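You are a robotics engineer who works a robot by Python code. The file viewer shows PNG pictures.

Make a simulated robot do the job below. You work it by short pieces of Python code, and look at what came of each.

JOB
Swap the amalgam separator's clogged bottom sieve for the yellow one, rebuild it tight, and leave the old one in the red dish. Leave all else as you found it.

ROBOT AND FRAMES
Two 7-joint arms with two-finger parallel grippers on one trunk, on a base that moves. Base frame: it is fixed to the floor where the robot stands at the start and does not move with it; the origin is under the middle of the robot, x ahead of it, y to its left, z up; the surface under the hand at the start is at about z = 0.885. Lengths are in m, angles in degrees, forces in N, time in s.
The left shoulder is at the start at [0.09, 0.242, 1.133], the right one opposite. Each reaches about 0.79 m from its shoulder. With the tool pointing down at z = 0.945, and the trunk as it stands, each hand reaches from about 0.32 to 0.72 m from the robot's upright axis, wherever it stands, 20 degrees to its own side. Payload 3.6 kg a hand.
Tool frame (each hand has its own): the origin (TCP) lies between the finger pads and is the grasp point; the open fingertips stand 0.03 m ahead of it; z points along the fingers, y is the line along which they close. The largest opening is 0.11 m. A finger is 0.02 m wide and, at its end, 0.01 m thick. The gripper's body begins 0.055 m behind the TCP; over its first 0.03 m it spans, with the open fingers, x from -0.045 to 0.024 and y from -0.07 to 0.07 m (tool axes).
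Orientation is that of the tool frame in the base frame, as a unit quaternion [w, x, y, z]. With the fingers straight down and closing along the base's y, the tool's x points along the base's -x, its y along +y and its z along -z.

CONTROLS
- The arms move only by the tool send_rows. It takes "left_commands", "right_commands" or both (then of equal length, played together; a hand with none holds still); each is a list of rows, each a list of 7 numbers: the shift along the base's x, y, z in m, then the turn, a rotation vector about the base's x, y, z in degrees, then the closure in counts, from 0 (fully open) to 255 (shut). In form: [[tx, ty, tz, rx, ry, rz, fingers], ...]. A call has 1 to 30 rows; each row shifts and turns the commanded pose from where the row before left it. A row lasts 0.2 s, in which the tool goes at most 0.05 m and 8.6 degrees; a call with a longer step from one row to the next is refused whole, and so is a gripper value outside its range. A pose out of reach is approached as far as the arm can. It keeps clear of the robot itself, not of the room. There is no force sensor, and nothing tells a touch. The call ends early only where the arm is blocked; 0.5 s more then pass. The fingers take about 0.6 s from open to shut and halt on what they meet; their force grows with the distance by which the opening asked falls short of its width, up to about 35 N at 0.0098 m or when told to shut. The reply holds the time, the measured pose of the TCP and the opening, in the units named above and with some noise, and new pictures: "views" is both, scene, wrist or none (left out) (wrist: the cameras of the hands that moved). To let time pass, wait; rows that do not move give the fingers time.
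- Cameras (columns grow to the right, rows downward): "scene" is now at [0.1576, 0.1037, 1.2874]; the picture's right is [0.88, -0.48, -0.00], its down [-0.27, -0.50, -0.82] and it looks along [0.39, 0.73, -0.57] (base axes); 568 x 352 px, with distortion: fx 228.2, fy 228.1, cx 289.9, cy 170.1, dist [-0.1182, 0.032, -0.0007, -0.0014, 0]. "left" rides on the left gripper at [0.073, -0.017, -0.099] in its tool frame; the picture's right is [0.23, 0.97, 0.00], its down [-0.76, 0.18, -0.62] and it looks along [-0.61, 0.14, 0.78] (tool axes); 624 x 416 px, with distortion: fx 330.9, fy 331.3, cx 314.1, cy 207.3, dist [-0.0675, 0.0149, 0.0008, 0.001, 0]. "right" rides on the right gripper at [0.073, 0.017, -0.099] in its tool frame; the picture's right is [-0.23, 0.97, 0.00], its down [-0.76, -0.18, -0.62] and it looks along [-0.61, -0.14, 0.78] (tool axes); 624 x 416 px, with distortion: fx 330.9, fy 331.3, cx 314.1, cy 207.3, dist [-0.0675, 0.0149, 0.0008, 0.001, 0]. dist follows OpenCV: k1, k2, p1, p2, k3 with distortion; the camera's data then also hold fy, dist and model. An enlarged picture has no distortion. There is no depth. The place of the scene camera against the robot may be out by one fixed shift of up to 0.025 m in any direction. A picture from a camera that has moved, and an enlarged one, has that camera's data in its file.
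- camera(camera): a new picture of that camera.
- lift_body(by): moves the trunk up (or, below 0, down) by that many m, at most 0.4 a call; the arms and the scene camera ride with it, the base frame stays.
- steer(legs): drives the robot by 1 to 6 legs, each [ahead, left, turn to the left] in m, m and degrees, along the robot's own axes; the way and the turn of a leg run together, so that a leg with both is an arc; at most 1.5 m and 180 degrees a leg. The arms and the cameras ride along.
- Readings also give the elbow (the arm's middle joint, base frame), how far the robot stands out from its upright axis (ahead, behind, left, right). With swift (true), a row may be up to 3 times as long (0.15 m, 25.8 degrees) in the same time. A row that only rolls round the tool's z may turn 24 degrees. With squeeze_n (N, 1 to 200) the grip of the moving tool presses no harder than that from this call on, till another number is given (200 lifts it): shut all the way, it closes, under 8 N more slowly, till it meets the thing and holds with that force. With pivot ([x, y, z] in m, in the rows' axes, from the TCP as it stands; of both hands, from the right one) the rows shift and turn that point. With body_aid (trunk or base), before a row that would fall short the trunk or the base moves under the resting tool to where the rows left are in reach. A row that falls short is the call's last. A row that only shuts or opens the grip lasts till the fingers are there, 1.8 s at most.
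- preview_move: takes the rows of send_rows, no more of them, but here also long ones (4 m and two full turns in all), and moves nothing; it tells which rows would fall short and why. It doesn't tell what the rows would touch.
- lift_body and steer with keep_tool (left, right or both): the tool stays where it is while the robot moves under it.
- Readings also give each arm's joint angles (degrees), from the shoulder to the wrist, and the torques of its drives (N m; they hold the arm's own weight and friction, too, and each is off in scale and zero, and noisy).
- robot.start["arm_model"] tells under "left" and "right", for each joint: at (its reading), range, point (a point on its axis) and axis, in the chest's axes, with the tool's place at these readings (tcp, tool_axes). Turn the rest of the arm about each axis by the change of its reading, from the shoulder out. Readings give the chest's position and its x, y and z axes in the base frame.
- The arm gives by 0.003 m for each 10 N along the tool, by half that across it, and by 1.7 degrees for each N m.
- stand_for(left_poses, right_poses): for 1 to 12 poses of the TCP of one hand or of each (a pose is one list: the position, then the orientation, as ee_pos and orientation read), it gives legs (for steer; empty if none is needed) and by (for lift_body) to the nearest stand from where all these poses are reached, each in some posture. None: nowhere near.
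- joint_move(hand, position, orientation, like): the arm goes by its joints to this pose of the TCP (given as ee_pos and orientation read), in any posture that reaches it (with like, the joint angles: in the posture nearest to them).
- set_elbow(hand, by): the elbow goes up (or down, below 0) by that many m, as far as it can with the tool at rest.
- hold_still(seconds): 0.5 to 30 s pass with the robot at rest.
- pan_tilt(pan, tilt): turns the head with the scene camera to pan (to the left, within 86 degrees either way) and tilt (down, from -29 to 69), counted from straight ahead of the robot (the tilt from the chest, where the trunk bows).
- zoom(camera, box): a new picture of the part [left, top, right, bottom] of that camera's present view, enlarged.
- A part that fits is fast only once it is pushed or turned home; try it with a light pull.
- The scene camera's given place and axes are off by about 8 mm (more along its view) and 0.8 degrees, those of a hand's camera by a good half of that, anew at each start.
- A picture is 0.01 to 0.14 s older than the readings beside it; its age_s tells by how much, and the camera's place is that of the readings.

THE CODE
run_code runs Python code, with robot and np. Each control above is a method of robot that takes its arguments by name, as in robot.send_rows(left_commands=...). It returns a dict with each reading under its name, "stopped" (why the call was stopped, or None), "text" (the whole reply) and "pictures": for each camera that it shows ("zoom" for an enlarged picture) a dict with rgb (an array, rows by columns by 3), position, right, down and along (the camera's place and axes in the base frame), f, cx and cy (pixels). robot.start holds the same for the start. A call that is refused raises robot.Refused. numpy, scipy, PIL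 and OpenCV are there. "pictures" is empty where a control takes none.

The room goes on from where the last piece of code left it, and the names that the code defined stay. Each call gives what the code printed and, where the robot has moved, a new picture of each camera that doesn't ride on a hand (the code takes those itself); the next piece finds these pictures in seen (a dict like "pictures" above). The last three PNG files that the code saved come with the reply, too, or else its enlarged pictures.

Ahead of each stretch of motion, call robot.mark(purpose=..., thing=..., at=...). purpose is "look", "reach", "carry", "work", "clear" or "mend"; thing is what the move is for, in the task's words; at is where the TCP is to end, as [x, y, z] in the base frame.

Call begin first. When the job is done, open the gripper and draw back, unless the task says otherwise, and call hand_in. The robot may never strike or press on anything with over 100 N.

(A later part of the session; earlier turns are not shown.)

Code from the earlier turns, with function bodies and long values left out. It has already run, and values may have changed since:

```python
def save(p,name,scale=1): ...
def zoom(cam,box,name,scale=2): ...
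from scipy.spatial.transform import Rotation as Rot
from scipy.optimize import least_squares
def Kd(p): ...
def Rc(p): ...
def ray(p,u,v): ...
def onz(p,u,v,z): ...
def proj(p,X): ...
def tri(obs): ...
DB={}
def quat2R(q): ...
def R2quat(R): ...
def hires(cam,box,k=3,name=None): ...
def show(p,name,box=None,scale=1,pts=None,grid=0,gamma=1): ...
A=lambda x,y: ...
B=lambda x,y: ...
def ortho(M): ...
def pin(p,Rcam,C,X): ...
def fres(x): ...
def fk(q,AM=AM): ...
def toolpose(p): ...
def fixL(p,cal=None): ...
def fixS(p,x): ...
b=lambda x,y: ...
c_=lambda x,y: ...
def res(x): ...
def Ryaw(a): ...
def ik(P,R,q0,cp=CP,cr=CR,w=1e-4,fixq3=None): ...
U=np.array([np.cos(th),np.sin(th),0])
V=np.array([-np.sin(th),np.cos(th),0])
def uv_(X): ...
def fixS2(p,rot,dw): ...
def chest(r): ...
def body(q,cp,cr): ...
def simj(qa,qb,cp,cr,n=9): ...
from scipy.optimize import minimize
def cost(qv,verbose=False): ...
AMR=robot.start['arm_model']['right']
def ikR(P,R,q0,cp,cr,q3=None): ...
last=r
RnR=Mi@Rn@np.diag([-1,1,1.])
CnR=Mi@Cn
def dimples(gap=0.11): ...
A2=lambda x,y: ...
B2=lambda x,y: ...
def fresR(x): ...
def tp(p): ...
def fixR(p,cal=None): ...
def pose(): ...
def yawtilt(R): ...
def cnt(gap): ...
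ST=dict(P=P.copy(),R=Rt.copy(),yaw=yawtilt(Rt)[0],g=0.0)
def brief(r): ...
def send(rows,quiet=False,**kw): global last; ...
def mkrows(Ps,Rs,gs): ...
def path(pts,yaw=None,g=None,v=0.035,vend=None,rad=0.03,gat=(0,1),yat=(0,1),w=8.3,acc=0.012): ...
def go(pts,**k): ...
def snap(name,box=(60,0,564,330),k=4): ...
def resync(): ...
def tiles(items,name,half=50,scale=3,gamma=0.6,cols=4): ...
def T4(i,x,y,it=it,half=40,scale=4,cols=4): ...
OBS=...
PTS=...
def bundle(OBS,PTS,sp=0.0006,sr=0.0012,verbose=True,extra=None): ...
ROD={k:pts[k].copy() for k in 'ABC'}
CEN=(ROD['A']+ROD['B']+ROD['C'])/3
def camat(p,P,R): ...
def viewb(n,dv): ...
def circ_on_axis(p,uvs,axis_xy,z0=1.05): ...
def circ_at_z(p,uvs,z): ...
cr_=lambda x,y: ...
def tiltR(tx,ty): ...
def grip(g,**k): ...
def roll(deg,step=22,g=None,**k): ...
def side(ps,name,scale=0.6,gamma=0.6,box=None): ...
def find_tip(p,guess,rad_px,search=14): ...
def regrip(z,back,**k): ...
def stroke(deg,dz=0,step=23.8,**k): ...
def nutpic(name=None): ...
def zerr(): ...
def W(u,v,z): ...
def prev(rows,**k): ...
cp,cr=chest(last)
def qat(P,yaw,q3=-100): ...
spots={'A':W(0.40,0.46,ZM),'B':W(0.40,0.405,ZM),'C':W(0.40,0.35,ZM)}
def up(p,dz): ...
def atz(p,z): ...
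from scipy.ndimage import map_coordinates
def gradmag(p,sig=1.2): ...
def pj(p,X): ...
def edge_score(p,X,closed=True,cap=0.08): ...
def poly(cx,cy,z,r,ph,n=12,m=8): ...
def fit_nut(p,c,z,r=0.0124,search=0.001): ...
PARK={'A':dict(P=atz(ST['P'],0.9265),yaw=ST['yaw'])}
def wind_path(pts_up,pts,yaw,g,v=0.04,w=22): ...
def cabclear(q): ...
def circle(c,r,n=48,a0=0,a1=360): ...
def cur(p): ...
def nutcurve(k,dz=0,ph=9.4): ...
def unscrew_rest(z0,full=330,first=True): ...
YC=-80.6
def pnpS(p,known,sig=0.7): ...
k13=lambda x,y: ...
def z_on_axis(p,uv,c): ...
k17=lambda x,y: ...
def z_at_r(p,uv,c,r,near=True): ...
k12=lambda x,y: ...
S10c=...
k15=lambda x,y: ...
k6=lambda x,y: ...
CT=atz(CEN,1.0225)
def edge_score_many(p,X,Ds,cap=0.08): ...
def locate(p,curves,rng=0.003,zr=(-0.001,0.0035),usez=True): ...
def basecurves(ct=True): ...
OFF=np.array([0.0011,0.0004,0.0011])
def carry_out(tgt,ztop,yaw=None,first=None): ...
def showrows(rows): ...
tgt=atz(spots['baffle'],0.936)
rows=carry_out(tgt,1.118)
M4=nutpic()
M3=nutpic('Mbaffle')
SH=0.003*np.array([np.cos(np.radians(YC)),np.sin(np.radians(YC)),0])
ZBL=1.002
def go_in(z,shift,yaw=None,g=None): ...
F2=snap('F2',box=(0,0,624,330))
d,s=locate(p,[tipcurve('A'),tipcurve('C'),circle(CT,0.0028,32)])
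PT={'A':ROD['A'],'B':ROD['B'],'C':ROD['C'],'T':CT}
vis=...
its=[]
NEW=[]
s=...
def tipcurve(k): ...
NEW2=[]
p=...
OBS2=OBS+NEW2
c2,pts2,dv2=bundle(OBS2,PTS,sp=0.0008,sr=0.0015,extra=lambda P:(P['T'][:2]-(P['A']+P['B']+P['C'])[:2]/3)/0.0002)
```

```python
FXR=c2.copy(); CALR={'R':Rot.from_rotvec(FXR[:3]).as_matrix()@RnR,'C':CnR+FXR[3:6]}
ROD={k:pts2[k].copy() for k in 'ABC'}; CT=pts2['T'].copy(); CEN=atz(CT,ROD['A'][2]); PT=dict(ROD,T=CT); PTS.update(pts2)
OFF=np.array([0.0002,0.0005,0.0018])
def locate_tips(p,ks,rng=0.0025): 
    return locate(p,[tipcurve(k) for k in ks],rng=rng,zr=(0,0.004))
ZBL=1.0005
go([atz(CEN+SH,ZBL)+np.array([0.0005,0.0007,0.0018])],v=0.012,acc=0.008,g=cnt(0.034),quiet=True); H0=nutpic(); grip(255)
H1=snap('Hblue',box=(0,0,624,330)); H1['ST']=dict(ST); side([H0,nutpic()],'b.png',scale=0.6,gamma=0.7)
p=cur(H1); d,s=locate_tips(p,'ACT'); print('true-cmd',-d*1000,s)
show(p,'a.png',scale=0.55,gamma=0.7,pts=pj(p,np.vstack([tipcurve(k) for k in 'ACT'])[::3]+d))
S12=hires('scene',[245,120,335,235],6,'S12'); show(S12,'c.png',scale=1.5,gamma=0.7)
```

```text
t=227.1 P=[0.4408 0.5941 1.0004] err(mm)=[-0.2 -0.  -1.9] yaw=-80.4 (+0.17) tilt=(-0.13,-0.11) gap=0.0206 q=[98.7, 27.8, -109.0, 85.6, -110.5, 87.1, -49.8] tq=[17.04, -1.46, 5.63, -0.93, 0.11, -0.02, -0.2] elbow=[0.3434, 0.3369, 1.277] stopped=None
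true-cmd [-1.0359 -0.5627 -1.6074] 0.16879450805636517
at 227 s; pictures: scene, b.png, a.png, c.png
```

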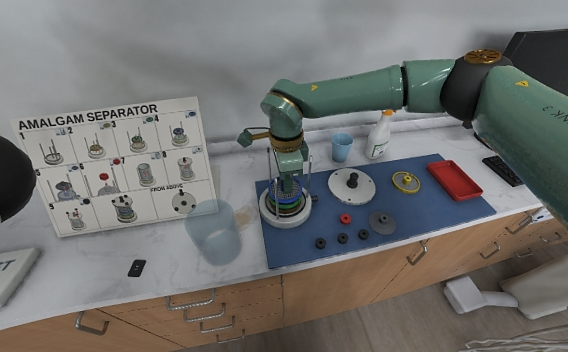

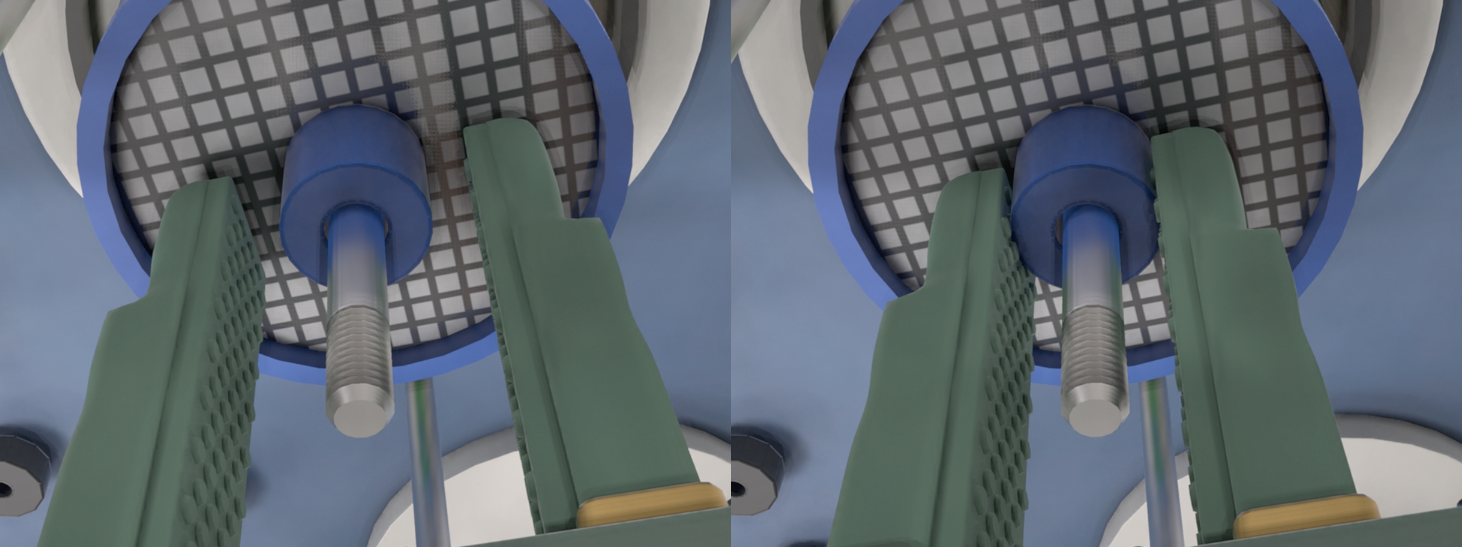

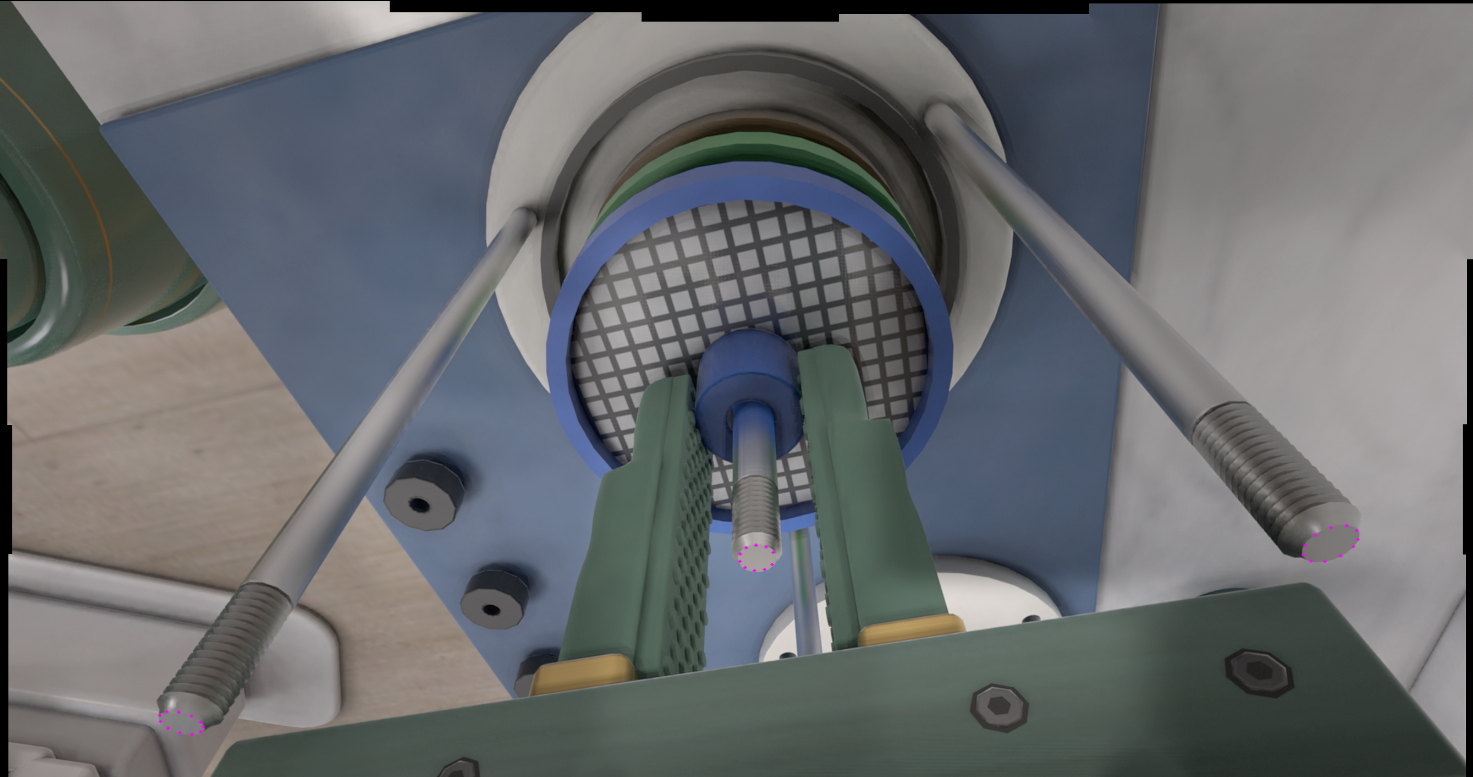

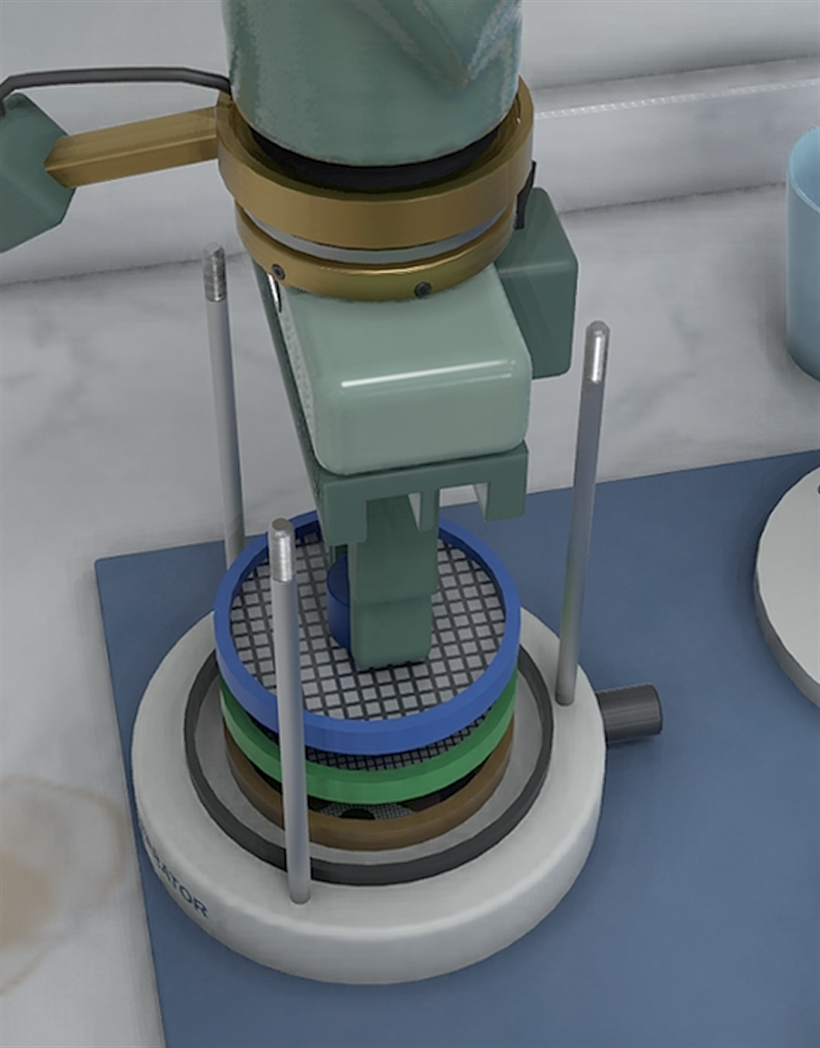

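```python
def path(pts,yaw=None,g=None,v=0.035,vend=None,rad=0.03,gat=(0,1),yat=(0,1),w=8.3,acc=0.012,vfun=None,R1=None,pivot=None):
    """flowing path through pts with rounded corners; orientation and grip change over the given fractions of the rows"""
    Wp=[ST['P']]+[np.array(p,float) for p in pts]; C=[Wp[0]]
    for i in range(1,len(Wp)-1):
        a_,b_,c2_=Wp[i-1],Wp[i],Wp[i+1]; r1=min(rad,np.linalg.norm(b_-a_)*0.5,np.linalg.norm(c2_-b_)*0.5)
        p0=b_+(a_-b_)/np.linalg.norm(a_-b_)*r1; p2=b_+(c2_-b_)/np.linalg.norm(c2_-b_)*r1
        for t in np.linspace(0,1,12): C.append((1-t)**2*p0+2*t*(1-t)*b_+t*t*p2)
    C.append(Wp[-1]); C=np.array(C); s=np.r_[0,np.cumsum(np.linalg.norm(np.diff(C,axis=0),axis=1))]; Ltot=s[-1]
    at=lambda x:np.array([np.interp(x,s,C[:,k]) for k in range(3)]).T
    xs=np.linspace(0,Ltot,400); dx=xs[1]; vm=np.array([min(v,vfun(P_)) if vfun else v for P_ in at(xs)])
    vm[0]=min(vm[0],acc*0.6); vm[-1]=min(vm[-1],vend or acc*0.5)
    for i in range(1,400): vm[i]=min(vm[i],np.sqrt(vm[i-1]**2+2*acc*dx))
    for i in range(398,-1,-1): vm[i]=min(vm[i],np.sqrt(vm[i+1]**2+2*acc*0.6*dx))
    tt=np.r_[0,np.cumsum(dx/((vm[1:]+vm[:-1])/2))]
    y0=ST['yaw']; y1=y0 if yaw is None else yaw
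    tilt0=Rot.from_matrix(ST['R']@Ryaw(y0).T).as_rotvec()
    n=max(int(np.ceil(tt[-1])),int(np.ceil(np.hypot(abs(y1-y0),np.degrees(np.linalg.norm(tilt0)))/w/(yat[1]-yat[0]))),1)
    f=np.arange(1,n+1)/n; Ps=at(np.interp(f*tt[-1],tt,xs))
    fy=np.clip((f-yat[0])/(yat[1]-yat[0]),0,1); fg=np.clip((f-gat[0])/(gat[1]-gat[0]),0,1)
    Rs=[Rot.from_rotvec(tilt0*(1-k)).as_matrix()@Ryaw(y0+(y1-y0)*k) for k in fy]
    g1=ST['g'] if g is None else g
    return mkrows(Ps,Rs,ST['g']+(g1-ST['g'])*fg)
near=lambda zmax,vv:(lambda P_:vv if (np.linalg.norm(P_[:2]-CEN[:2])<0.012 and P_[2]<zmax) else 1)
def carry_out(tgt,ztop,zrod):
    via=atz(CEN+(tgt-CEN)*min(1,0.115/np.linalg.norm((tgt-CEN)[:2])),ztop)
    return path([atz(ST['P'],ztop+0.004),via,atz(tgt,tgt[2]+0.06),tgt],rad=0.022,v=0.045,vend=0.002,vfun=near(zrod,0.018))
tgt=atz(spots['blue'],0.9335)
robot.mark(purpose='carry',thing='blue sieve to the mat',at=list(tgt))
rows=carry_out(tgt,1.115,1.07); showrows(rows); prev(rows); send(rows); print(zerr())
robot.mark(purpose='clear',thing='blue sieve',at=list(up(tgt,0.08)))
PARK['blue']=dict(P=ST['P'].copy(),yaw=ST['yaw'])
M4=nutpic(); grip(cnt(0.036),quiet=True); M3=nutpic('Mblue'); M3['ST']=dict(ST); side([M4,M3],'b.png',scale=0.5,gamma=0.7)
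ZG=0.9795
robot.mark(purpose='reach',thing='green sieve by its hub',at=list(atz(CEN+SH,ZG)))
go_in(1.02,SH+np.array([0.0007,0.0002,0]))
F3=snap('F3',box=(0,0,624,330)); F3['ST']=dict(ST); p=cur(F3); d,s=locate_tips(p,'ACT'); print('tool true - cmd',-d*1000,s)
show(p,'a.png',scale=0.55,gamma=0.7,pts=pj(p,np.vstack([tipcurve(k) for k in 'ACT'])[::3]+d))
Pt,Rt=ST['P']-d,tp(F3)[1]; print('rods in tool',[(Rt.T@(PT[k]-Pt)).round(4) for k in 'ABCT'])
```

```text
[[0.531 0.531 0.531 0.531 0.531 0.526 0.511 0.497 0.484 0.472 0.46  0.448 0.437 0.428 0.425 0.425 0.425 0.425]
 [0.515 0.515 0.515 0.515 0.515 0.499 0.457 0.415 0.376 0.339 0.302 0.264 0.23  0.203 0.195 0.195 0.195 0.195]
 [1.015 1.033 1.051 1.069 1.092 1.118 1.117 1.114 1.097 1.075 1.054 1.033 1.014 0.996 0.971 0.952 0.939 0.934]
 [0.002 0.002 0.002 0.002 0.002 0.019 0.064 0.108 0.149 0.188 0.227 0.266 0.302 0.331 0.339 0.339 0.339 0.339]]
18 every row is in reach
t=231.2 P=[0.3875 0.2596 0.9313] err(mm)=[-0.4 -1.6 -2.2] yaw=-80.5 (+0.09) tilt=(-0.13,-0.08) gap=0.0206 q=[100.9, 81.6, -123.3, 108.8, -119.8, 75.5, -73.1] tq=[7.6, -2.49, 4.9, 0.64, 0.11, 0.07, -0.15] elbow=[0.1934, 0.093, 1.2557] stopped=None
-1.1425063616514741
t=235.2 P=[0.4411 0.5941 1.0176] err(mm)=[-0.3 -0.1 -2.4] yaw=-80.5 (+0.08) tilt=(-0.13,-0.14) gap=0.036 q=[99.3, 28.6, -106.6, 86.4, -111.9, 90.5, -51.1] tq=[16.65, -1.4, 5.67, -1.04, 0.11, -0.08, -0.22] elbow=[0.3422, 0.3257, 1.2772] stopped=None
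tool true - cmd [-1.1165 -1.3043 -1.8891] 0.21844439620001907
rods in tool [array([ 0.0328, -0.0508, -0.0417]), array([-0.0553,  0.0003, -0.0416]), array([ 0.0331,  0.0511, -0.0419]), array([ 0.0036,  0.0003, -0.0017])]
at 235 s; pictures: scene, b.png, a.png
```

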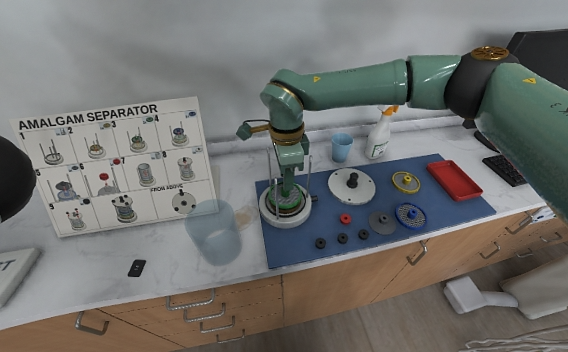

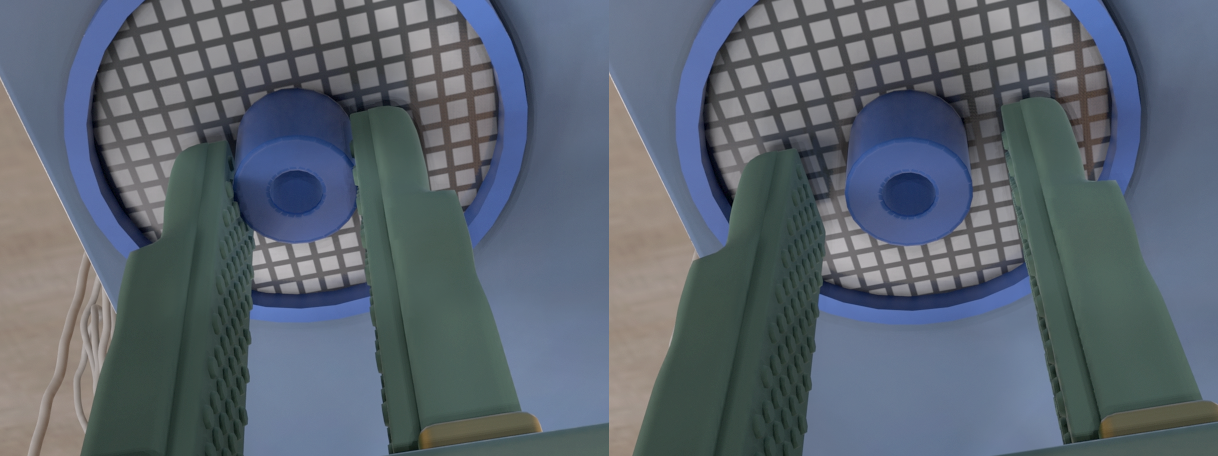

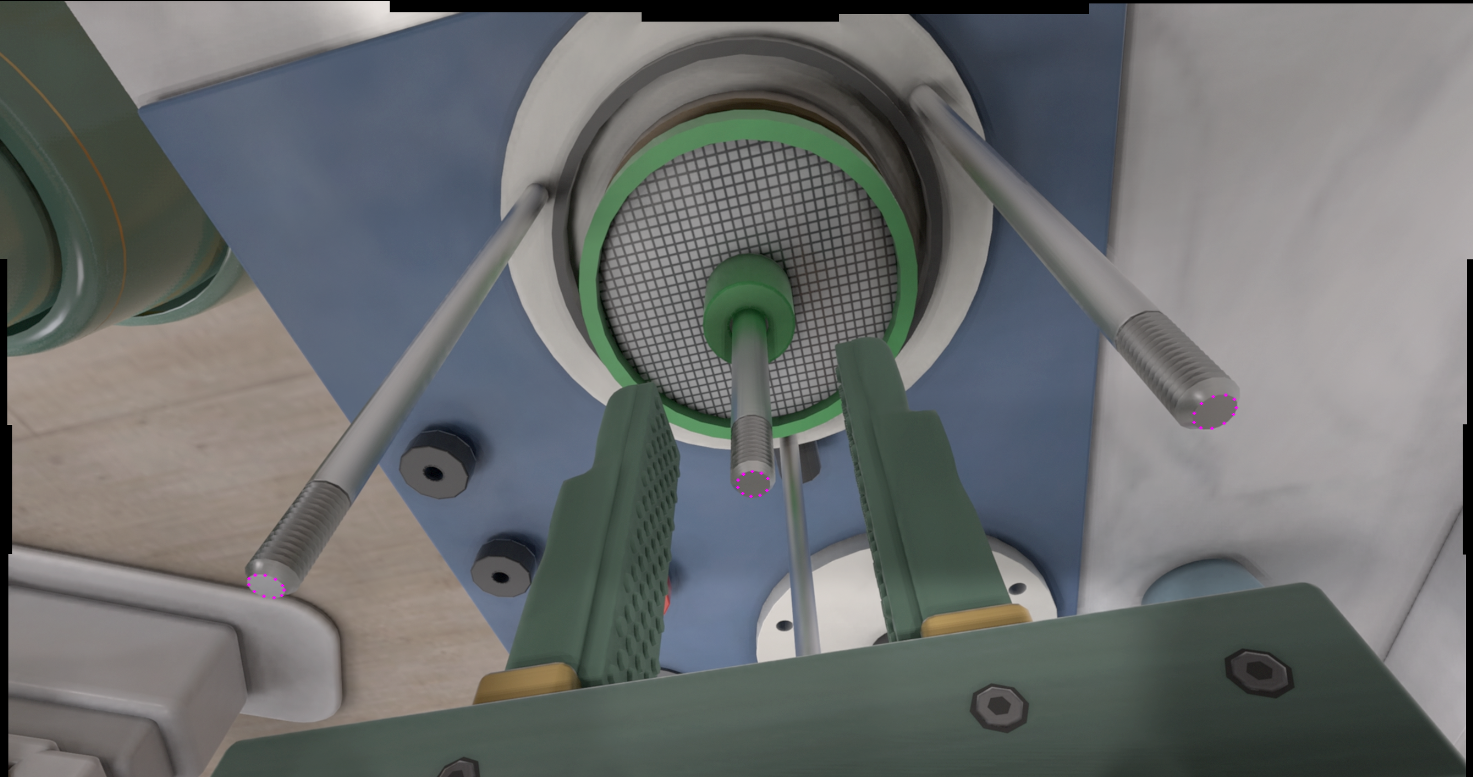

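```python
go([atz(ST['P'],ZG+0.0018)+[0.0002,0.0003,0]],v=0.014,acc=0.008,g=cnt(0.034),quiet=True); H0=nutpic(); grip(255)
H1=snap('Hgreen',box=(0,0,624,330)); H1['ST']=dict(ST)
show(H1,'a.png',scale=0.5,gamma=0.7)
tgt=atz(spots['green'],0.9335)
robot.mark(purpose='carry',thing='green sieve to the mat',at=list(tgt))
rows=carry_out(tgt,1.115,1.07); prev(rows); 
if not last['stopped'] and zerr()<0:
    send(rows); print(zerr())
    M4=nutpic(); show(M4,'b.png',scale=0.5,gamma=0.7)
    S13=hires('scene',[245,130,500,280],4,'S13'); show(S13,'c.png',scale=1.3,grid=100,gamma=0.7)
```

```text
t=237.0 P=[0.4425 0.5934 0.9798] err(mm)=[ 0.9 -1.  -1.5] yaw=-80.5 (+0.15) tilt=(-0.23,-0.32) gap=0.021 q=[95.0, 27.5, -107.3, 84.1, -113.3, 86.8, -50.0] tq=[17.4, -1.48, 5.57, -0.54, 0.09, -0.03, -0.2] elbow=[0.3428, 0.3356, 1.2559] stopped=None
21 every row is in reach
t=241.6 P=[0.3985 0.1652 0.933 ] err(mm)=[ 0.1 -1.4 -0.5] yaw=-80.6 (+0.05) tilt=(-0.14,-0.23) gap=0.021 q=[101.3, 89.4, -122.3, 97.7, -115.1, 76.0, -93.1] tq=[4.82, -2.91, 4.12, -0.14, 0.26, -0.15, -0.24] elbow=[0.1595, 0.0734, 1.2524] stopped=None
0.15621903703877393
at 242 s; pictures: scene, a.png, b.png, c.png
```

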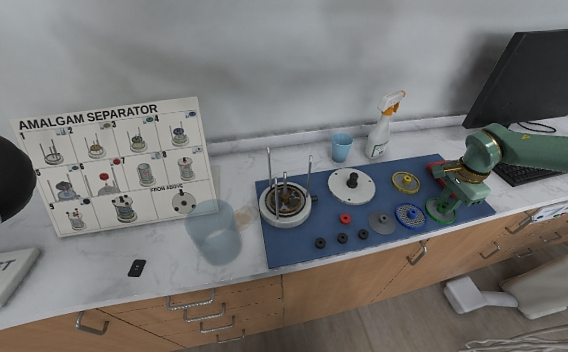

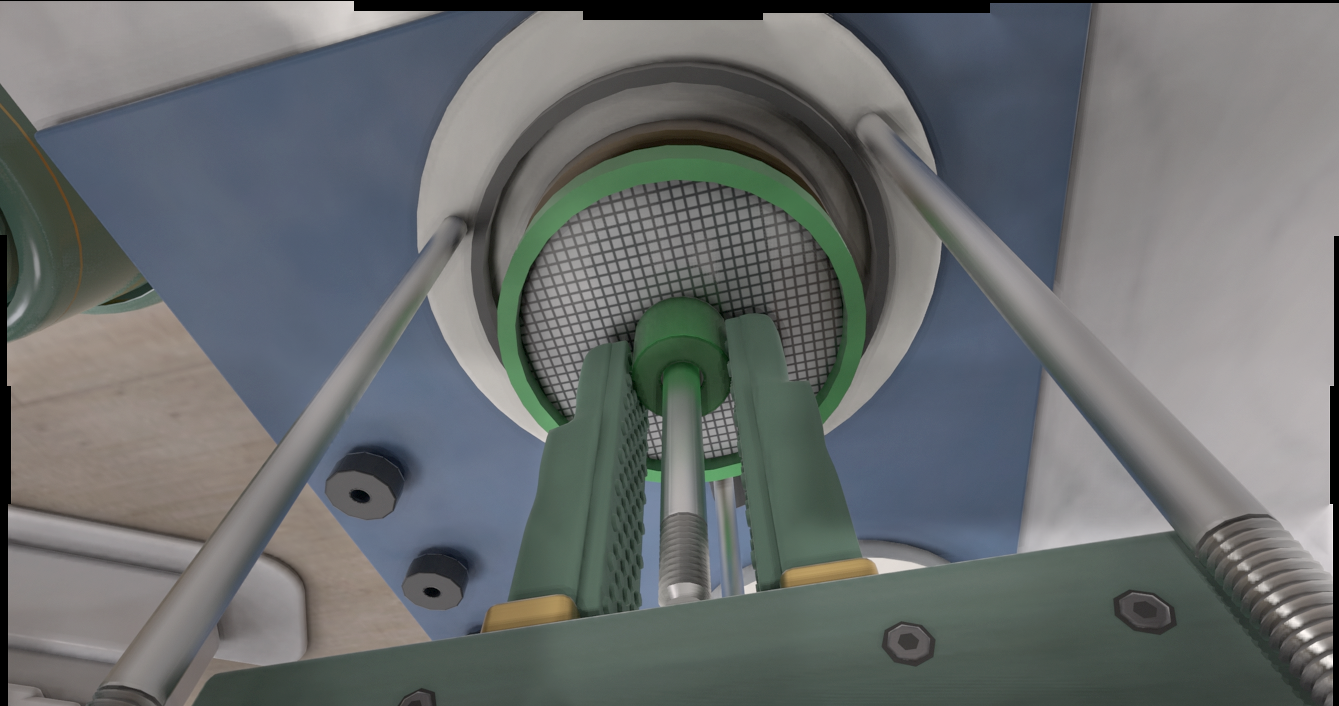

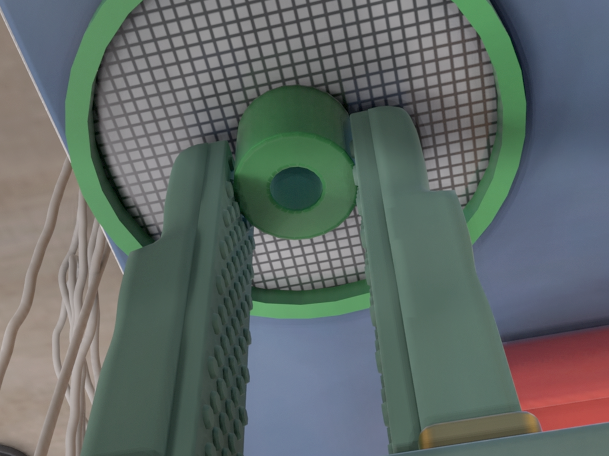

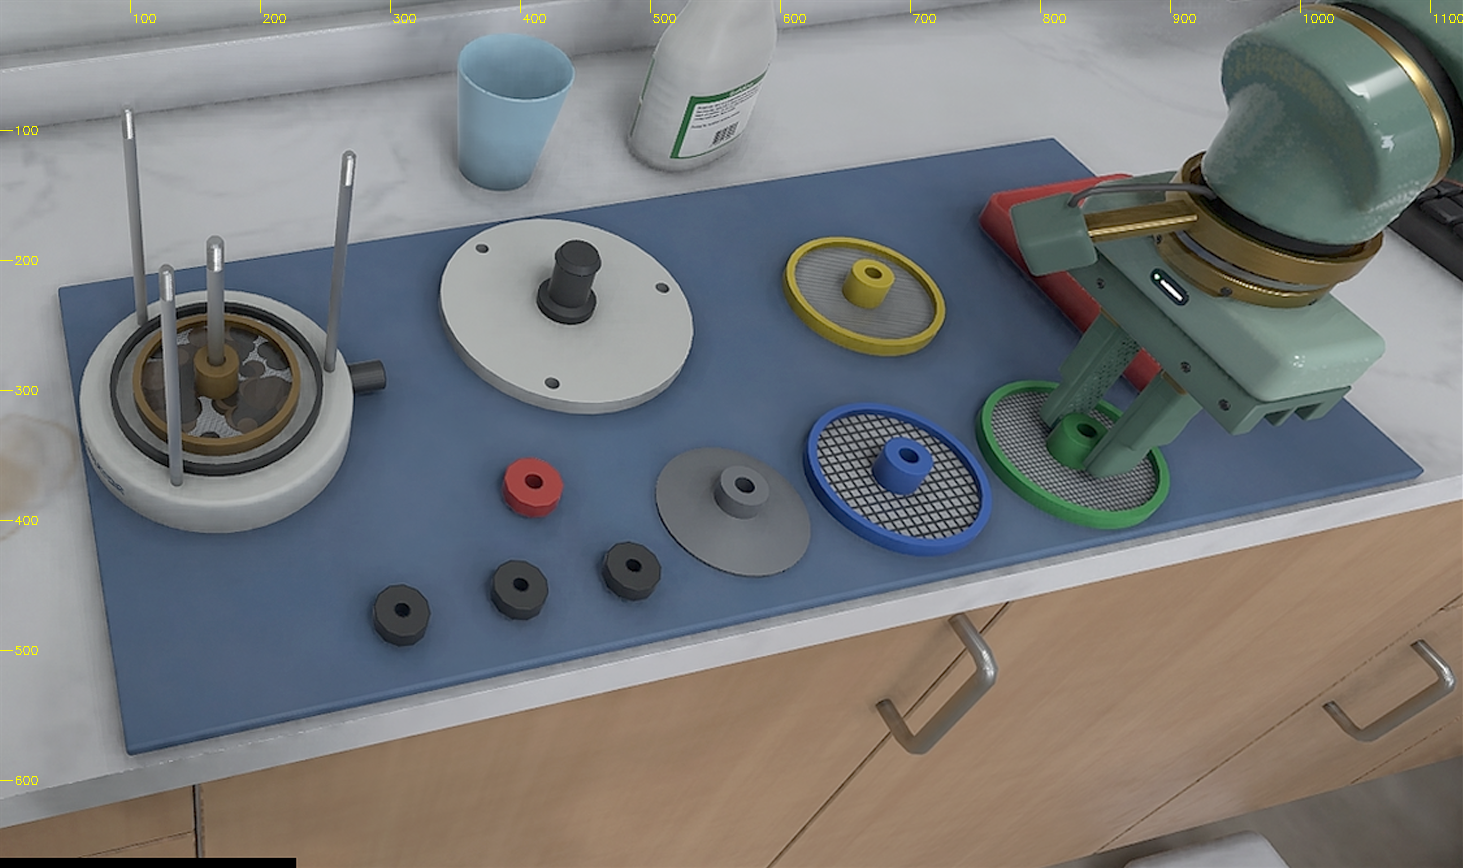

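```python
PARK['green']=dict(P=ST['P'].copy(),yaw=ST['yaw'])
# camera cube extents from the side picture
Pt=np.array([0.4400,0.5964,1.1592]); Rt=Ryaw(YC)
for q in [(0,415),(65,337),(122,420),(55,490)]:
    o,dd=ray(S10c,*k12(*q)); n_=Rt[:,1]; t=(0.02-(o-Pt)@n_)/(dd@n_); print('cube',(Rt.T@(o+dd*t-Pt)).round(3))
def Rtilt(az,th):
    e=np.array([np.cos(np.radians(az)),np.sin(np.radians(az)),0]); t=np.radians(th); z=e*np.sin(t)-np.array([0,0,np.cos(t)]); x=e*np.cos(t)+np.array([0,0,np.sin(t)])
    return np.c_[x,np.cross(z,x),z]
AZ=np.degrees(np.arctan2(*(ROD['C']-CEN)[1::-1])); TH=50; print(AZ)
def tcp_for_hub(c,zbot,az=None,th=TH):
    az=AZ if az is None else az; R=Rtilt(az,th); e=np.array([np.cos(np.radians(az)),np.sin(np.radians(az)),0])
    return atz(c,zbot+0.0155)+0.005*e-0.03*R[:,2],R
def pathR(pts,R1,yat=(0,1),**k):
    R0_=ST['R'].copy(); rv=Rot.from_matrix(R1@R0_.T).as_rotvec(); ang=np.degrees(np.linalg.norm(rv))
    keep=dict(ST); ST['R']=Ryaw(0); ST['yaw']=0.
    try: rows=np.array(path(pts,yaw=ang,yat=yat,**k))
    finally: ST.update(keep)
    rows[:,3:6]=rows[:,5:6]*(rv/(np.linalg.norm(rv)+1e-12)); return [list(r_) for r_ in rows]
def simrows(rows,q=None,P=None,R=None,every=2):
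    q=np.array(last['right_joint angles'],float) if q is None else q; P=ST['P'].copy() if P is None else P; R=ST['R'].copy() if R is None else R
    for i,w in enumerate(rows):
        P=P+w[:3]; R=Rot.from_rotvec(np.radians(w[3:6])).as_matrix()@R; q0_=q.copy()
        def f(q):
            p,Rr,_=fk(q,AMR); return np.r_[(cp+cr@p-P)*10,Rot.from_matrix(cr@Rr@R.T).as_rotvec(),(q-q0_)*2e-5,(q[2]+110)*1e-5]
        q=least_squares(f,q0_).x
        if i%every==0 or i==len(rows)-1: print(i,'tip',uv_(P+R[:,2]*0.03),'wrist',uv_(P-R[:,2]*0.19),'q',np.round(q))
    return q,P,R
Pg,Rg=tcp_for_hub(CEN,0.9175); print(Pg,uv_(Pg))
pre=Pg-Rg[:,2]*0.05
rows=pathR([up(ST['P'],0.05),W(0.42,0.22,1.03),W(0.44,0.43,1.015),pre],Rg,yat=(0.15,0.9),v=0.04,rad=0.05,g=cnt(0.036)); prev(rows)
qq,PP,RR=simrows(rows)
```

```text
cube [ 0.096  0.02  -0.118]
cube [ 0.077  0.02  -0.136]
cube [ 0.065  0.02  -0.115]
cube [ 0.086  0.02  -0.099]
39.66628568028209
[0.4262 0.5849 0.9523] [0.515 0.508 0.952]
15 right hand would fall short: row 12, 13, 14 (row 12: joint 5 at its end (1 is at the shoulder); short by 0.008 m and 2.0 degrees; another posture of the arm reaches the last pose; with body_aid the robot looks for a place from which the rows are in reach)
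0 tip [0.42  0.1   0.916] wrist [0.42  0.1   1.136] q [ 101.   90. -120.   99. -116.   79.  -94.]
2 tip [0.421 0.127 0.964] wrist [0.414 0.116 1.183] q [ 104.   94. -114.  106. -118.   87.  -91.]
4 tip [0.424 0.204 0.991] wrist [0.395 0.165 1.205] q [ 106.   95. -112.  117. -114.   82.  -69.]
6 tip [0.433 0.284 0.998] wrist [0.378 0.223 1.202] q [ 105.   91. -113.  126. -115.   68.  -40.]
8 tip [0.444 0.364 0.995] wrist [0.362 0.287 1.184] q [ 100.   83. -113.  133. -130.   55.   -3.]
10 tip [0.459 0.439 0.989] wrist [0.348 0.353 1.158] q [  89.   70. -108.  135. -157.   56.   35.]
12 tip [0.487 0.482 0.974] wrist [0.349 0.395 1.121] q [  79.   60. -104.  131. -180.   62.   57.]
14 tip [0.502 0.501 0.965] wrist [0.357 0.415 1.107] q [  77.   55. -104.  127. -185.   64.   63.]
at 242 s; pictures: scene
```

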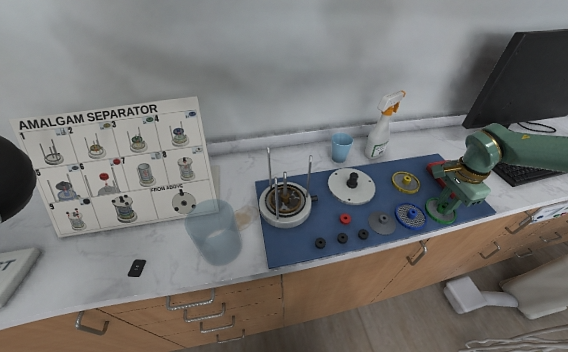

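```python
def ikfull(P,R,q3,q0):
    def f(q):
        p,Rr,_=fk(q,AMR); return np.r_[(cp+cr@p-P)*10,Rot.from_matrix(cr@Rr@R.T).as_rotvec(),(q[2]-q3)*0.01]
    s=least_squares(f,np.array(q0,float)); return s.x,s.cost
cp,cr=chest(last)
for th in (40,45,50):
    Pg_,Rg_=tcp_for_hub(CEN,0.9175,th=th)
    for dz in (0,0.15):
        out=[]
        for q3 in(-70,-100,-120,-135,-145):
            q,cst=ikfull(up(Pg_,dz),Rg_,q3,[80,55,q3,125,-170,60,55]); out.append(f"{np.round(q).astype(int)} ez={round((cp+cr@fk(q,AMR)[2][3])[2],2)}" if cst<1e-6 else 'x')
        print(th,dz,' | '.join(out))
print('other branch')
for dz in (0,0.15):
    print([np.round(ikfull(up(Pg,dz),Rg,q3,[80,55,q3,125,-30,-60,-100])[0]).astype(int) for q3 in(-70,-100,-120)])
```

```text
40 0 [  53   45  -70  114 -170   74   29] ez=1.11 | [  78   46 -100  114 -166   62   51] ez=1.19 | [  93   42 -120  114 -165   54   68] ez=1.24 | [ 104   35 -135  114 -167   48   85] ez=1.29 | [ 111   29 -145  114 -171   44  100] ez=1.32
40 0.15 [  76   48  -70  122 -155   90   25] ez=1.2 | [ 101   49 -100  122 -144   72   43] ez=1.28 | [ 118   45 -120  122 -139   59   55] ez=1.34 | [ 130   38 -135  122 -136   47   68] ez=1.39 | [ 137   31 -145  122 -136   37   80] ez=1.43
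45 0 [  50   46  -70  115 -175   69   34] ez=1.1 | [  75   48 -100  115 -174   60   56] ez=1.18 | [  91   44 -120  115 -176   55   74] ez=1.23 | [ 102   37 -135  115 -179   51   91] ez=1.28 | [ 109   30 -145  115 -183   49  105] ez=1.31
45 0.15 [  73   50  -70  125 -160   86   29] ez=1.19 | [  99   51 -100  125 -152   70   48] ez=1.27 | [ 116   47 -120  125 -149   58   62] ez=1.33 | [ 128   40 -135  125 -149   48   76] ez=1.38 | [ 136   33 -145  125 -151   41   90] ez=1.42
50 0 [  48   47  -70  116 -182   64   39] ez=1.1 | [  72   49 -100  116 -184   59   62] ez=1.17 | [  88   45 -120  116 -187   56   79] ez=1.22 | [  99   38 -135  116 -191   54   95] ez=1.26 | [ 106   32 -145  116 -194   54  108] ez=1.29
50 0.15 [  71   51  -70  128 -165   81   33] ez=1.18 | [  97   53 -100  128 -160   68   52] ez=1.26 | [ 114   49 -120  128 -159   59   67] ez=1.32 | [ 126   42 -135  128 -161   51   82] ez=1.37 | [ 133   35 -145  128 -165   45   97] ez=1.41
other branch
[array([  48,   47,  -70,  116,   33,  -64, -106]), array([  72,   49, -100,  116,   28,  -59,  -86]), array([  88,   45, -120,  116,   23,  -56,  -71])]
[array([  71,   52,  -70,  128,   62,  -81, -101]), array([  97,   53, -100,  128,   57,  -68,  -90]), array([ 114,   49, -120,  128,   52,  -59,  -81])]
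at 242 s; pictures: none, as the robot has not moved
```

```python
YEL=np.array([0.5055,0.229,0.914]); DISH=np.array([0.503,0.069,0.896])
print('vertical, other branch')
for nm,P_ in (('cen',atz(CEN,1.0)),('cenup',atz(CEN,1.16)),('green',atz(spots['green'],0.933)),('tube',atz(spots['tube'],0.98)),('nutA',atz(spots['A'],0.93))):
    print(nm,[np.round(ikfull(P_,Ryaw(YC),q3,[90,45,q3,100,0,-90,-150])[0]).astype(int) for q3 in(-90,-110)])
for nm,c_,zb in (('dish',DISH,0.896),('yellow',YEL,0.8925)):
  for az in (39.67,20,0,-20,-45):
    out=[]
    for dz in (0,0.12):
        P_,R_=tcp_for_hub(c_,zb+dz,az=az)
        for q0_ in ([70,70,-100,90,28,-59,-86],[70,70,-100,90,-100,59,-86]):
            q,cst=ikfull(P_,R_,-100,q0_); out.append(str(np.round(q).astype(int)) if cst<1e-6 else 'x')
    print(nm,az,' | '.join(out))
def simj2(qa,qb,n=9):
    for s in np.linspace(0,1,n):
        p,R,pts_=fk(qa+(qb-qa)*s,AMR); P=cp+cr@p; R=cr@R
        print('  %.2f'%s,'tip',uv_(P+R[:,2]*0.03),'wrist',uv_(cp+cr@pts_[5]),'elbow',uv_(cp+cr@pts_[3]),'cam',uv_(P+R@np.array([0.082,0.02,-0.117])),'z',uv_(R[:,2]))
qa,_=ikfull(atz(spots['green'],1.03),Ryaw(YC),-115,last['right_joint angles'])
pre2=Pg-Rg[:,2]*0.07+[0,0,0.02]
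qb,_=ikfull(pre2,Rg,-105,[72,49,-100,116,28,-59,-86]); print(np.round(qa),np.round(qb)); simj2(qa,qb)
```

```text
vertical, other branch
cen [array([  86,   29,  -90,   85,  115, -103, -173]), array([  99,   27, -110,   85,  120,  -86, -179])]
cenup [array([ 105,   29,  -90,   85,  139, -118, -165]), array([ 119,   27, -110,   85,  143, -101, -177])]
green [array([  69,   89,  -90,   98,  107,  -76, -230]), array([  89,   89, -110,   98,  107,  -76, -230])]
tube [array([  82,    3,  -90,   77,  111, -104, -154]), array([  96,    1, -110,   77,  121,  -84, -162])]
nutA [array([  71,   46,  -90,  117,   98,  -99, -157]), array([  88,   44, -110,  117,   98,  -84, -159])]
dish 39.67 [  57   83 -100   52   -7   56 -124] | [  57   83 -100   52   -7   56 -124] | [  84   97 -100   67  -43   59  -97] | [  84   97 -100   67  -43   59  -97]
dish 20 [  58   92 -100   74   14   23 -116] | [  58   92 -100   74 -154  -23   75] | [  85  105 -100   86  140  -32 -220] | [  85  105 -100   86  -57   32  -56]
dish 0 [  60   94 -100   88  -22  -10  -50] | [  60   94 -100   88  -22  -10  -50] | [  85  107 -100   99   75  -26 -146] | [  85  107 -100   99 -119   26   21]
dish -20 [  63   91 -100   95   17  -38  -62] | [  63   91 -100   95   17  -38  -62] | [  86  103 -100  106   50  -49  -96] | [  86  103 -100  106   50  -49  -96]
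dish -45 [  67   83 -100   95   41  -69  -47] | [  67   83 -100   95   41  -69  -47] | [  88   93 -100  106   56  -82  -62] | [  88   93 -100  106 -171   82   71]
yellow 39.67 [  65   87 -100   88  -11   17 -101] | [  65   87 -100   88  -11   17 -101] | [  87   98 -100  100  129  -32 -215] | [  87   98 -100  100  -67   32  -51]
yellow 20 [  64   88 -100  100   -2  -13  -82] | [  64   88 -100  100   -2  -13  -82] | [  86  100 -100  112   69  -28 -144] | [  86  100 -100  112 -126   28   21]
yellow 0 [  64   85 -100  108   13  -43  -68] | [  64   85 -100  108   13  -43  -68] | [  86   96 -100  120   45  -52  -95] | [  86   96 -100  120 -162   52   58]
yellow -20 [  67   78 -100  110   30  -71  -51] | [  67   78 -100  110   30  -71  -51] | [  86   87 -100  122   50  -81  -65] | [  86   87 -100  122 -176   81   69]
yellow -45 [  71   66 -100  103   54 -100  -28] | [  71   66 -100  103 -187  100   91] | [  88   74 -100  115   71 -113  -32] | [  88   74 -100  115 -183  113   74]
[ 114.   95. -115.  103. -125.  101. -104.] [  83.   58. -105.  133.   35.  -67.  -83.]
  0.00 tip [0.42 0.1  1.  ] wrist [0.42 0.1  1.22] elbow [0.138 0.04  1.251] cam [0.44  0.182 1.147] z [ 0.  0. -1.]
  0.12 tip [0.46  0.201 1.004] wrist [0.43  0.143 1.214] elbow [0.162 0.044 1.258] cam [0.442 0.244 1.167] z [ 0.135  0.265 -0.955]
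  0.25 tip [0.483 0.306 1.026] wrist [0.435 0.186 1.205] elbow [0.185 0.051 1.261] cam [0.442 0.297 1.191] z [ 0.218  0.542 -0.812]
  0.38 tip [0.497 0.394 1.062] wrist [0.433 0.229 1.193] elbow [0.209 0.06  1.262] cam [0.444 0.339 1.213] z [ 0.287  0.748 -0.598]
  0.50 tip [0.51  0.456 1.096] wrist [0.426 0.271 1.181] elbow [0.232 0.071 1.259] cam [0.449 0.369 1.228] z [ 0.383  0.839 -0.386]
  0.62 tip [0.526 0.49  1.11 ] wrist [0.412 0.31  1.168] elbow [0.253 0.084 1.253] cam [0.457 0.391 1.23 ] z [ 0.515  0.816 -0.262]
  0.75 tip [0.535 0.503 1.095] wrist [0.393 0.346 1.156] elbow [0.273 0.098 1.244] cam [0.464 0.409 1.216] z [ 0.644  0.712 -0.28 ]
  0.88 tip [0.526 0.503 1.052] wrist [0.37  0.379 1.147] elbow [0.291 0.114 1.231] cam [0.462 0.427 1.189] z [ 0.706  0.563 -0.43 ]
  1.00 tip [0.489 0.493 0.998] wrist [0.343 0.408 1.139] elbow [0.307 0.131 1.217] cam [0.447 0.445 1.155] z [ 0.661  0.387 -0.643]
at 242 s; pictures: none, as the robot has not moved
```

```python
for tip,az in ((W(0.47,0.30,1.02),15),(W(0.46,0.33,1.02),25)):
    Rm=Rtilt(az,TH); Pm=tip-Rm[:,2]*0.03
    qb,cst=ikfull(Pm,Rm,-105,[72,49,-100,116,28,-59,-86]); print(np.round(qb),cst); simj2(qa,qb,7)
keep=dict(ST); ST['P']=Pm; ST['R']=Rm
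rows=pathR([W(0.44,0.44,1.02),pre],Rg,v=0.04,rad=0.05); simrows(rows,q=qb,every=1); ST.update(keep)
```

```text
[  83.   90. -105.  143.   34.  -67.  -79.] 7.360829815620079e-23
  0.00 tip [0.42 0.1  1.  ] wrist [0.42 0.1  1.22] elbow [0.138 0.04  1.251] cam [0.44  0.182 1.147] z [ 0.  0. -1.]
  0.17 tip [0.453 0.218 1.006] wrist [0.412 0.136 1.206] elbow [0.142 0.04  1.253] cam [0.429 0.241 1.172] z [ 0.188  0.371 -0.91 ]
  0.33 tip [0.475 0.319 1.05 ] wrist [0.398 0.171 1.193] elbow [0.146 0.041 1.254] cam [0.422 0.279 1.206] z [ 0.349  0.675 -0.65 ]
  0.50 tip [0.499 0.371 1.102] wrist [0.38  0.203 1.181] elbow [0.151 0.042 1.254] cam [0.424 0.292 1.233] z [ 0.539  0.761 -0.359]
  0.67 tip [0.522 0.369 1.12 ] wrist [0.357 0.233 1.172] elbow [0.155 0.043 1.253] cam [0.43  0.288 1.236] z [ 0.748  0.62  -0.236]
  0.83 tip [0.521 0.338 1.084] wrist [0.331 0.26  1.165] elbow [0.159 0.044 1.252] cam [0.43  0.278 1.214] z [ 0.86   0.355 -0.366]
  1.00 tip [0.47 0.3  1.02] wrist [0.302 0.283 1.161] elbow [0.163 0.045 1.25 ] cam [0.412 0.274 1.177] z [ 0.762  0.076 -0.643]
[  83.   90. -105.  144.   33.  -58.  -89.] 3.6228362716683465e-24
  0.00 tip [0.42 0.1  1.  ] wrist [0.42 0.1  1.22] elbow [0.138 0.04  1.251] cam [0.44  0.182 1.147] z [ 0.  0. -1.]
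  0.17 tip [0.448 0.218 1.005] wrist [0.411 0.136 1.206] elbow [0.142 0.04  1.252] cam [0.425 0.242 1.171] z [ 0.167  0.369 -0.914]
  0.33 tip [0.465 0.321 1.046] wrist [0.397 0.171 1.193] elbow [0.146 0.041 1.253] cam [0.415 0.281 1.203] z [ 0.307  0.678 -0.668]
  0.50 tip [0.484 0.378 1.096] wrist [0.378 0.204 1.181] elbow [0.15  0.042 1.254] cam [0.414 0.298 1.228] z [ 0.48   0.788 -0.385]
  0.67 tip [0.505 0.385 1.115] wrist [0.355 0.234 1.171] elbow [0.154 0.043 1.253] cam [0.42  0.299 1.234] z [ 0.684  0.685 -0.253]
  0.83 tip [0.506 0.362 1.084] wrist [0.328 0.261 1.164] elbow [0.158 0.044 1.252] cam [0.421 0.295 1.215] z [ 0.81   0.458 -0.367]
  1.00 tip [0.46 0.33 1.02] wrist [0.298 0.284 1.161] elbow [0.162 0.045 1.25 ] cam [0.408 0.295 1.177] z [ 0.737  0.207 -0.643]
0 tip [0.46  0.343 1.018] wrist [0.299 0.293 1.159] q [  83.   88. -106.  144.   32.  -59.  -88.]
1 tip [0.46  0.368 1.014] wrist [0.301 0.312 1.155] q [  83.   83. -106.  144.   32.  -62.  -85.]
2 tip [0.461 0.404 1.008] wrist [0.303 0.343 1.15 ] q [  82.   75. -106.  143.   32.  -68.  -80.]
3 tip [0.464 0.44  1.   ] wrist [0.309 0.374 1.141] q [  81.   67. -106.  141.   32.  -73.  -76.]
4 tip [0.476 0.466 0.988] wrist [0.323 0.395 1.13 ] q [  81.   61. -106.  137.   32.  -72.  -75.]
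5 tip [0.488 0.482 0.977] wrist [0.337 0.407 1.119] q [  81.   58. -107.  133.   31.  -69.  -77.]
6 tip [0.497 0.494 0.97 ] wrist [0.349 0.413 1.111] q [  81.   55. -107.  129.   30.  -66.  -78.]
7 tip [0.502 0.501 0.965] wrist [0.357 0.415 1.107] q [  81.   54. -108.  127.   29.  -63.  -80.]
at 242 s; pictures: none, as the robot has not moved
```

```python
def boxd(X,lo,hi):
    q=np.maximum(np.array(lo)-X,X-np.array(hi)); return np.linalg.norm(np.maximum(q,0),axis=1)+np.minimum(q.max(1),0)
def gripd(Xw,P,R,gap):
    X=(Xw-P)@R; Xa=X.copy(); Xa[:,1]=np.abs(X[:,1]); g=gap/2
    return dict(finger=np.minimum(boxd(Xa,[-.0105,g,0.01],[.0105,g+.011,.03]),boxd(Xa,[-.0115,g,-.045],[.0115,g+.017,.011])),brass=boxd(Xa,[-.013,g,-.056],[.013,g+.022,-.043]),
      body=boxd(X,[-.0245,-.07,-.105],[.0245,.07,-.055]),box=boxd(X,[-.047,-.024,-.112],[-.024,.024,-.062]),
      wrist=np.linalg.norm(X-np.c_[np.zeros((len(X),2)),np.clip(X[:,2],-.2,-.14)],axis=1)-0.05,cam=np.linalg.norm(X-[.081,.02,-.117],axis=1)-0.028)
def vline(c,z0,z1,n=30): return np.c_[np.full(n,c[0]),np.full(n,c[1]),np.linspace(z0,z1,n)]
def obstacles(tube=True,lid=True):
    o={k:(vline(ROD[k],0.917,1.058),0.003) for k in 'ABC'}; o['T']=(vline(CT,0.95,1.018),0.004)
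    o['bottle']=(vline(W(0.70,0.19,0),0.9,1.08),0.04); o['cup']=(vline(W(0.705,0.297,0),0.9,0.94),0.04)
    o['base']=(circle(atz(CEN,0.917),0.068),0.001)
    if tube: o['tube']=(circle(atz(spots['tube'],1.003),0.05),0.001)
    if lid: o['lid']=(vline(spots['lid'],0.9,0.932,5),0.012)
    return o
def clearance(poses,gap,obs=None):
    obs=obs or obstacles(); out={}
    for i,(P,R) in enumerate(poses):
        for k,(X,r_) in obs.items():
            for part,dd in gripd(X,P,R,gap).items():
                v=dd.min()-r_
                if k not in out or v<out[k][0]: out[k]=(round(float(v),4),part,i)
    return out
def poses_of(rows,P=None,R=None):
    P=ST['P'].copy() if P is None else P; R=ST['R'].copy() if R is None else R; out=[]
    for w in rows:
        for h in(0.5,0.5):
            P=P+np.array(w[:3])*h; R=Rot.from_rotvec(np.radians(w[3:6])*h).as_matrix()@R; out.append((P,R))
    return out
def jposes(qa,qb): return [(cp+cr@p,cr@R) for p,R,_ in (fk(qa+(qb-qa)*s,AMR) for s in np.linspace(0,1,25))]
Rm=Rtilt(25,TH); Pm=W(0.51,0.29,1.02)-Rm[:,2]*0.03
qb,cst=ikfull(Pm,Rm,-105,[72,49,-100,116,28,-59,-86]); print(np.round(qb),cst); simj2(qa,qb,7); print(clearance(jposes(qa,qb),0.036))
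keep=dict(ST); ST['P']=Pm; ST['R']=Rm
rows=pathR([W(0.452,0.45,1.01),pre],Rg,v=0.04,rad=0.05,yat=(0,0.7)); simrows(rows,q=qb,every=1); print(clearance(poses_of(rows),0.036)); ST.update(keep)
print('at grip',clearance([(up(Pg,dz),Rg) for dz in np.linspace(0,0.15,16)],0.036))
```

```text
[  87.   91. -105.  132.   40.  -46. -103.] 9.891972403114996e-24
  0.00 tip [0.42 0.1  1.  ] wrist [0.42 0.1  1.22] elbow [0.138 0.04  1.251] cam [0.44  0.182 1.147] z [ 0.  0. -1.]
  0.17 tip [0.449 0.21  1.008] wrist [0.415 0.126 1.209] elbow [0.142 0.04  1.252] cam [0.429 0.232 1.175] z [ 0.154  0.379 -0.913]
  0.33 tip [0.473 0.302 1.051] wrist [0.406 0.152 1.198] elbow [0.145 0.041 1.254] cam [0.425 0.262 1.209] z [ 0.304  0.68  -0.667]
  0.50 tip [0.504 0.348 1.102] wrist [0.395 0.177 1.187] elbow [0.149 0.042 1.254] cam [0.432 0.272 1.235] z [ 0.494  0.778 -0.388]
  0.67 tip [0.536 0.347 1.122] wrist [0.382 0.201 1.177] elbow [0.152 0.042 1.254] cam [0.446 0.267 1.24 ] z [ 0.702  0.665 -0.254]
  0.83 tip [0.547 0.32  1.089] wrist [0.366 0.223 1.169] elbow [0.156 0.043 1.253] cam [0.459 0.258 1.22 ] z [ 0.824  0.436 -0.361]
  1.00 tip [0.51 0.29 1.02] wrist [0.348 0.244 1.161] elbow [0.16  0.044 1.252] cam [0.458 0.255 1.177] z [ 0.737  0.207 -0.643]
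{'A': (0.1816, 'finger', 13), 'B': (0.1044, 'finger', 15), 'C': (0.197, 'finger', 16), 'T': (0.1729, 'finger', 15), 'bottle': (0.1312, 'finger', 21), 'cup': (0.1571, 'finger', 22), 'base': (0.1652, 'finger', 24), 'tube': (0.2916, 'finger', 13), 'lid': (0.0892, 'finger', 24)}
0 tip [0.507 0.303 1.018] wrist [0.347 0.251 1.159] q [  87.   90. -106.  132.   39.  -45. -104.]
1 tip [0.502 0.327 1.014] wrist [0.344 0.268 1.155] q [  87.   87. -107.  134.   37.  -47. -101.]
2 tip [0.494 0.362 1.008] wrist [0.339 0.297 1.149] q [  86.   82. -107.  136.   34.  -51.  -95.]
3 tip [0.486 0.4   1.001] wrist [0.333 0.329 1.143] q [  84.   76. -107.  137.   32.  -57.  -89.]
4 tip [0.478 0.436 0.995] wrist [0.328 0.358 1.136] q [  83.   69. -107.  137.   31.  -62.  -85.]
5 tip [0.479 0.465 0.987] wrist [0.332 0.381 1.128] q [  82.   64. -107.  135.   30.  -63.  -83.]
6 tip [0.488 0.483 0.977] wrist [0.343 0.398 1.118] q [  81.   59. -107.  132.   30.  -63.  -82.]
7 tip [0.497 0.494 0.969] wrist [0.352 0.409 1.111] q [  81.   56. -107.  129.   29.  -63.  -81.]
8 tip [0.502 0.501 0.965] wrist [0.357 0.415 1.107] q [  81.   54. -107.  127.   29.  -63.  -81.]
{'A': (0.0165, 'finger', 17), 'B': (0.0163, 'finger', 17), 'C': (0.0844, 'finger', 17), 'T': (0.0281, 'finger', 17), 'bottle': (0.1542, 'finger', 0), 'cup': (0.1626, 'finger', 1), 'base': (0.0432, 'finger', 17), 'tube': (0.1109, 'body', 17), 'lid': (0.0793, 'finger', 4)}
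at grip {'A': (0.0121, 'body', 5), 'B': (0.012, 'body', 0), 'C': (0.0475, 'finger', 4), 'T': (0.014, 'finger', 9), 'bottle': (0.2592, 'body', 7), 'cup': (0.194, 'body', 0), 'base': (0.034, 'finger', 0), 'tube': (0.0839, 'body', 0), 'lid': (0.1131, 'body', 0)}
at 242 s; pictures: none, as the robot has not moved
```

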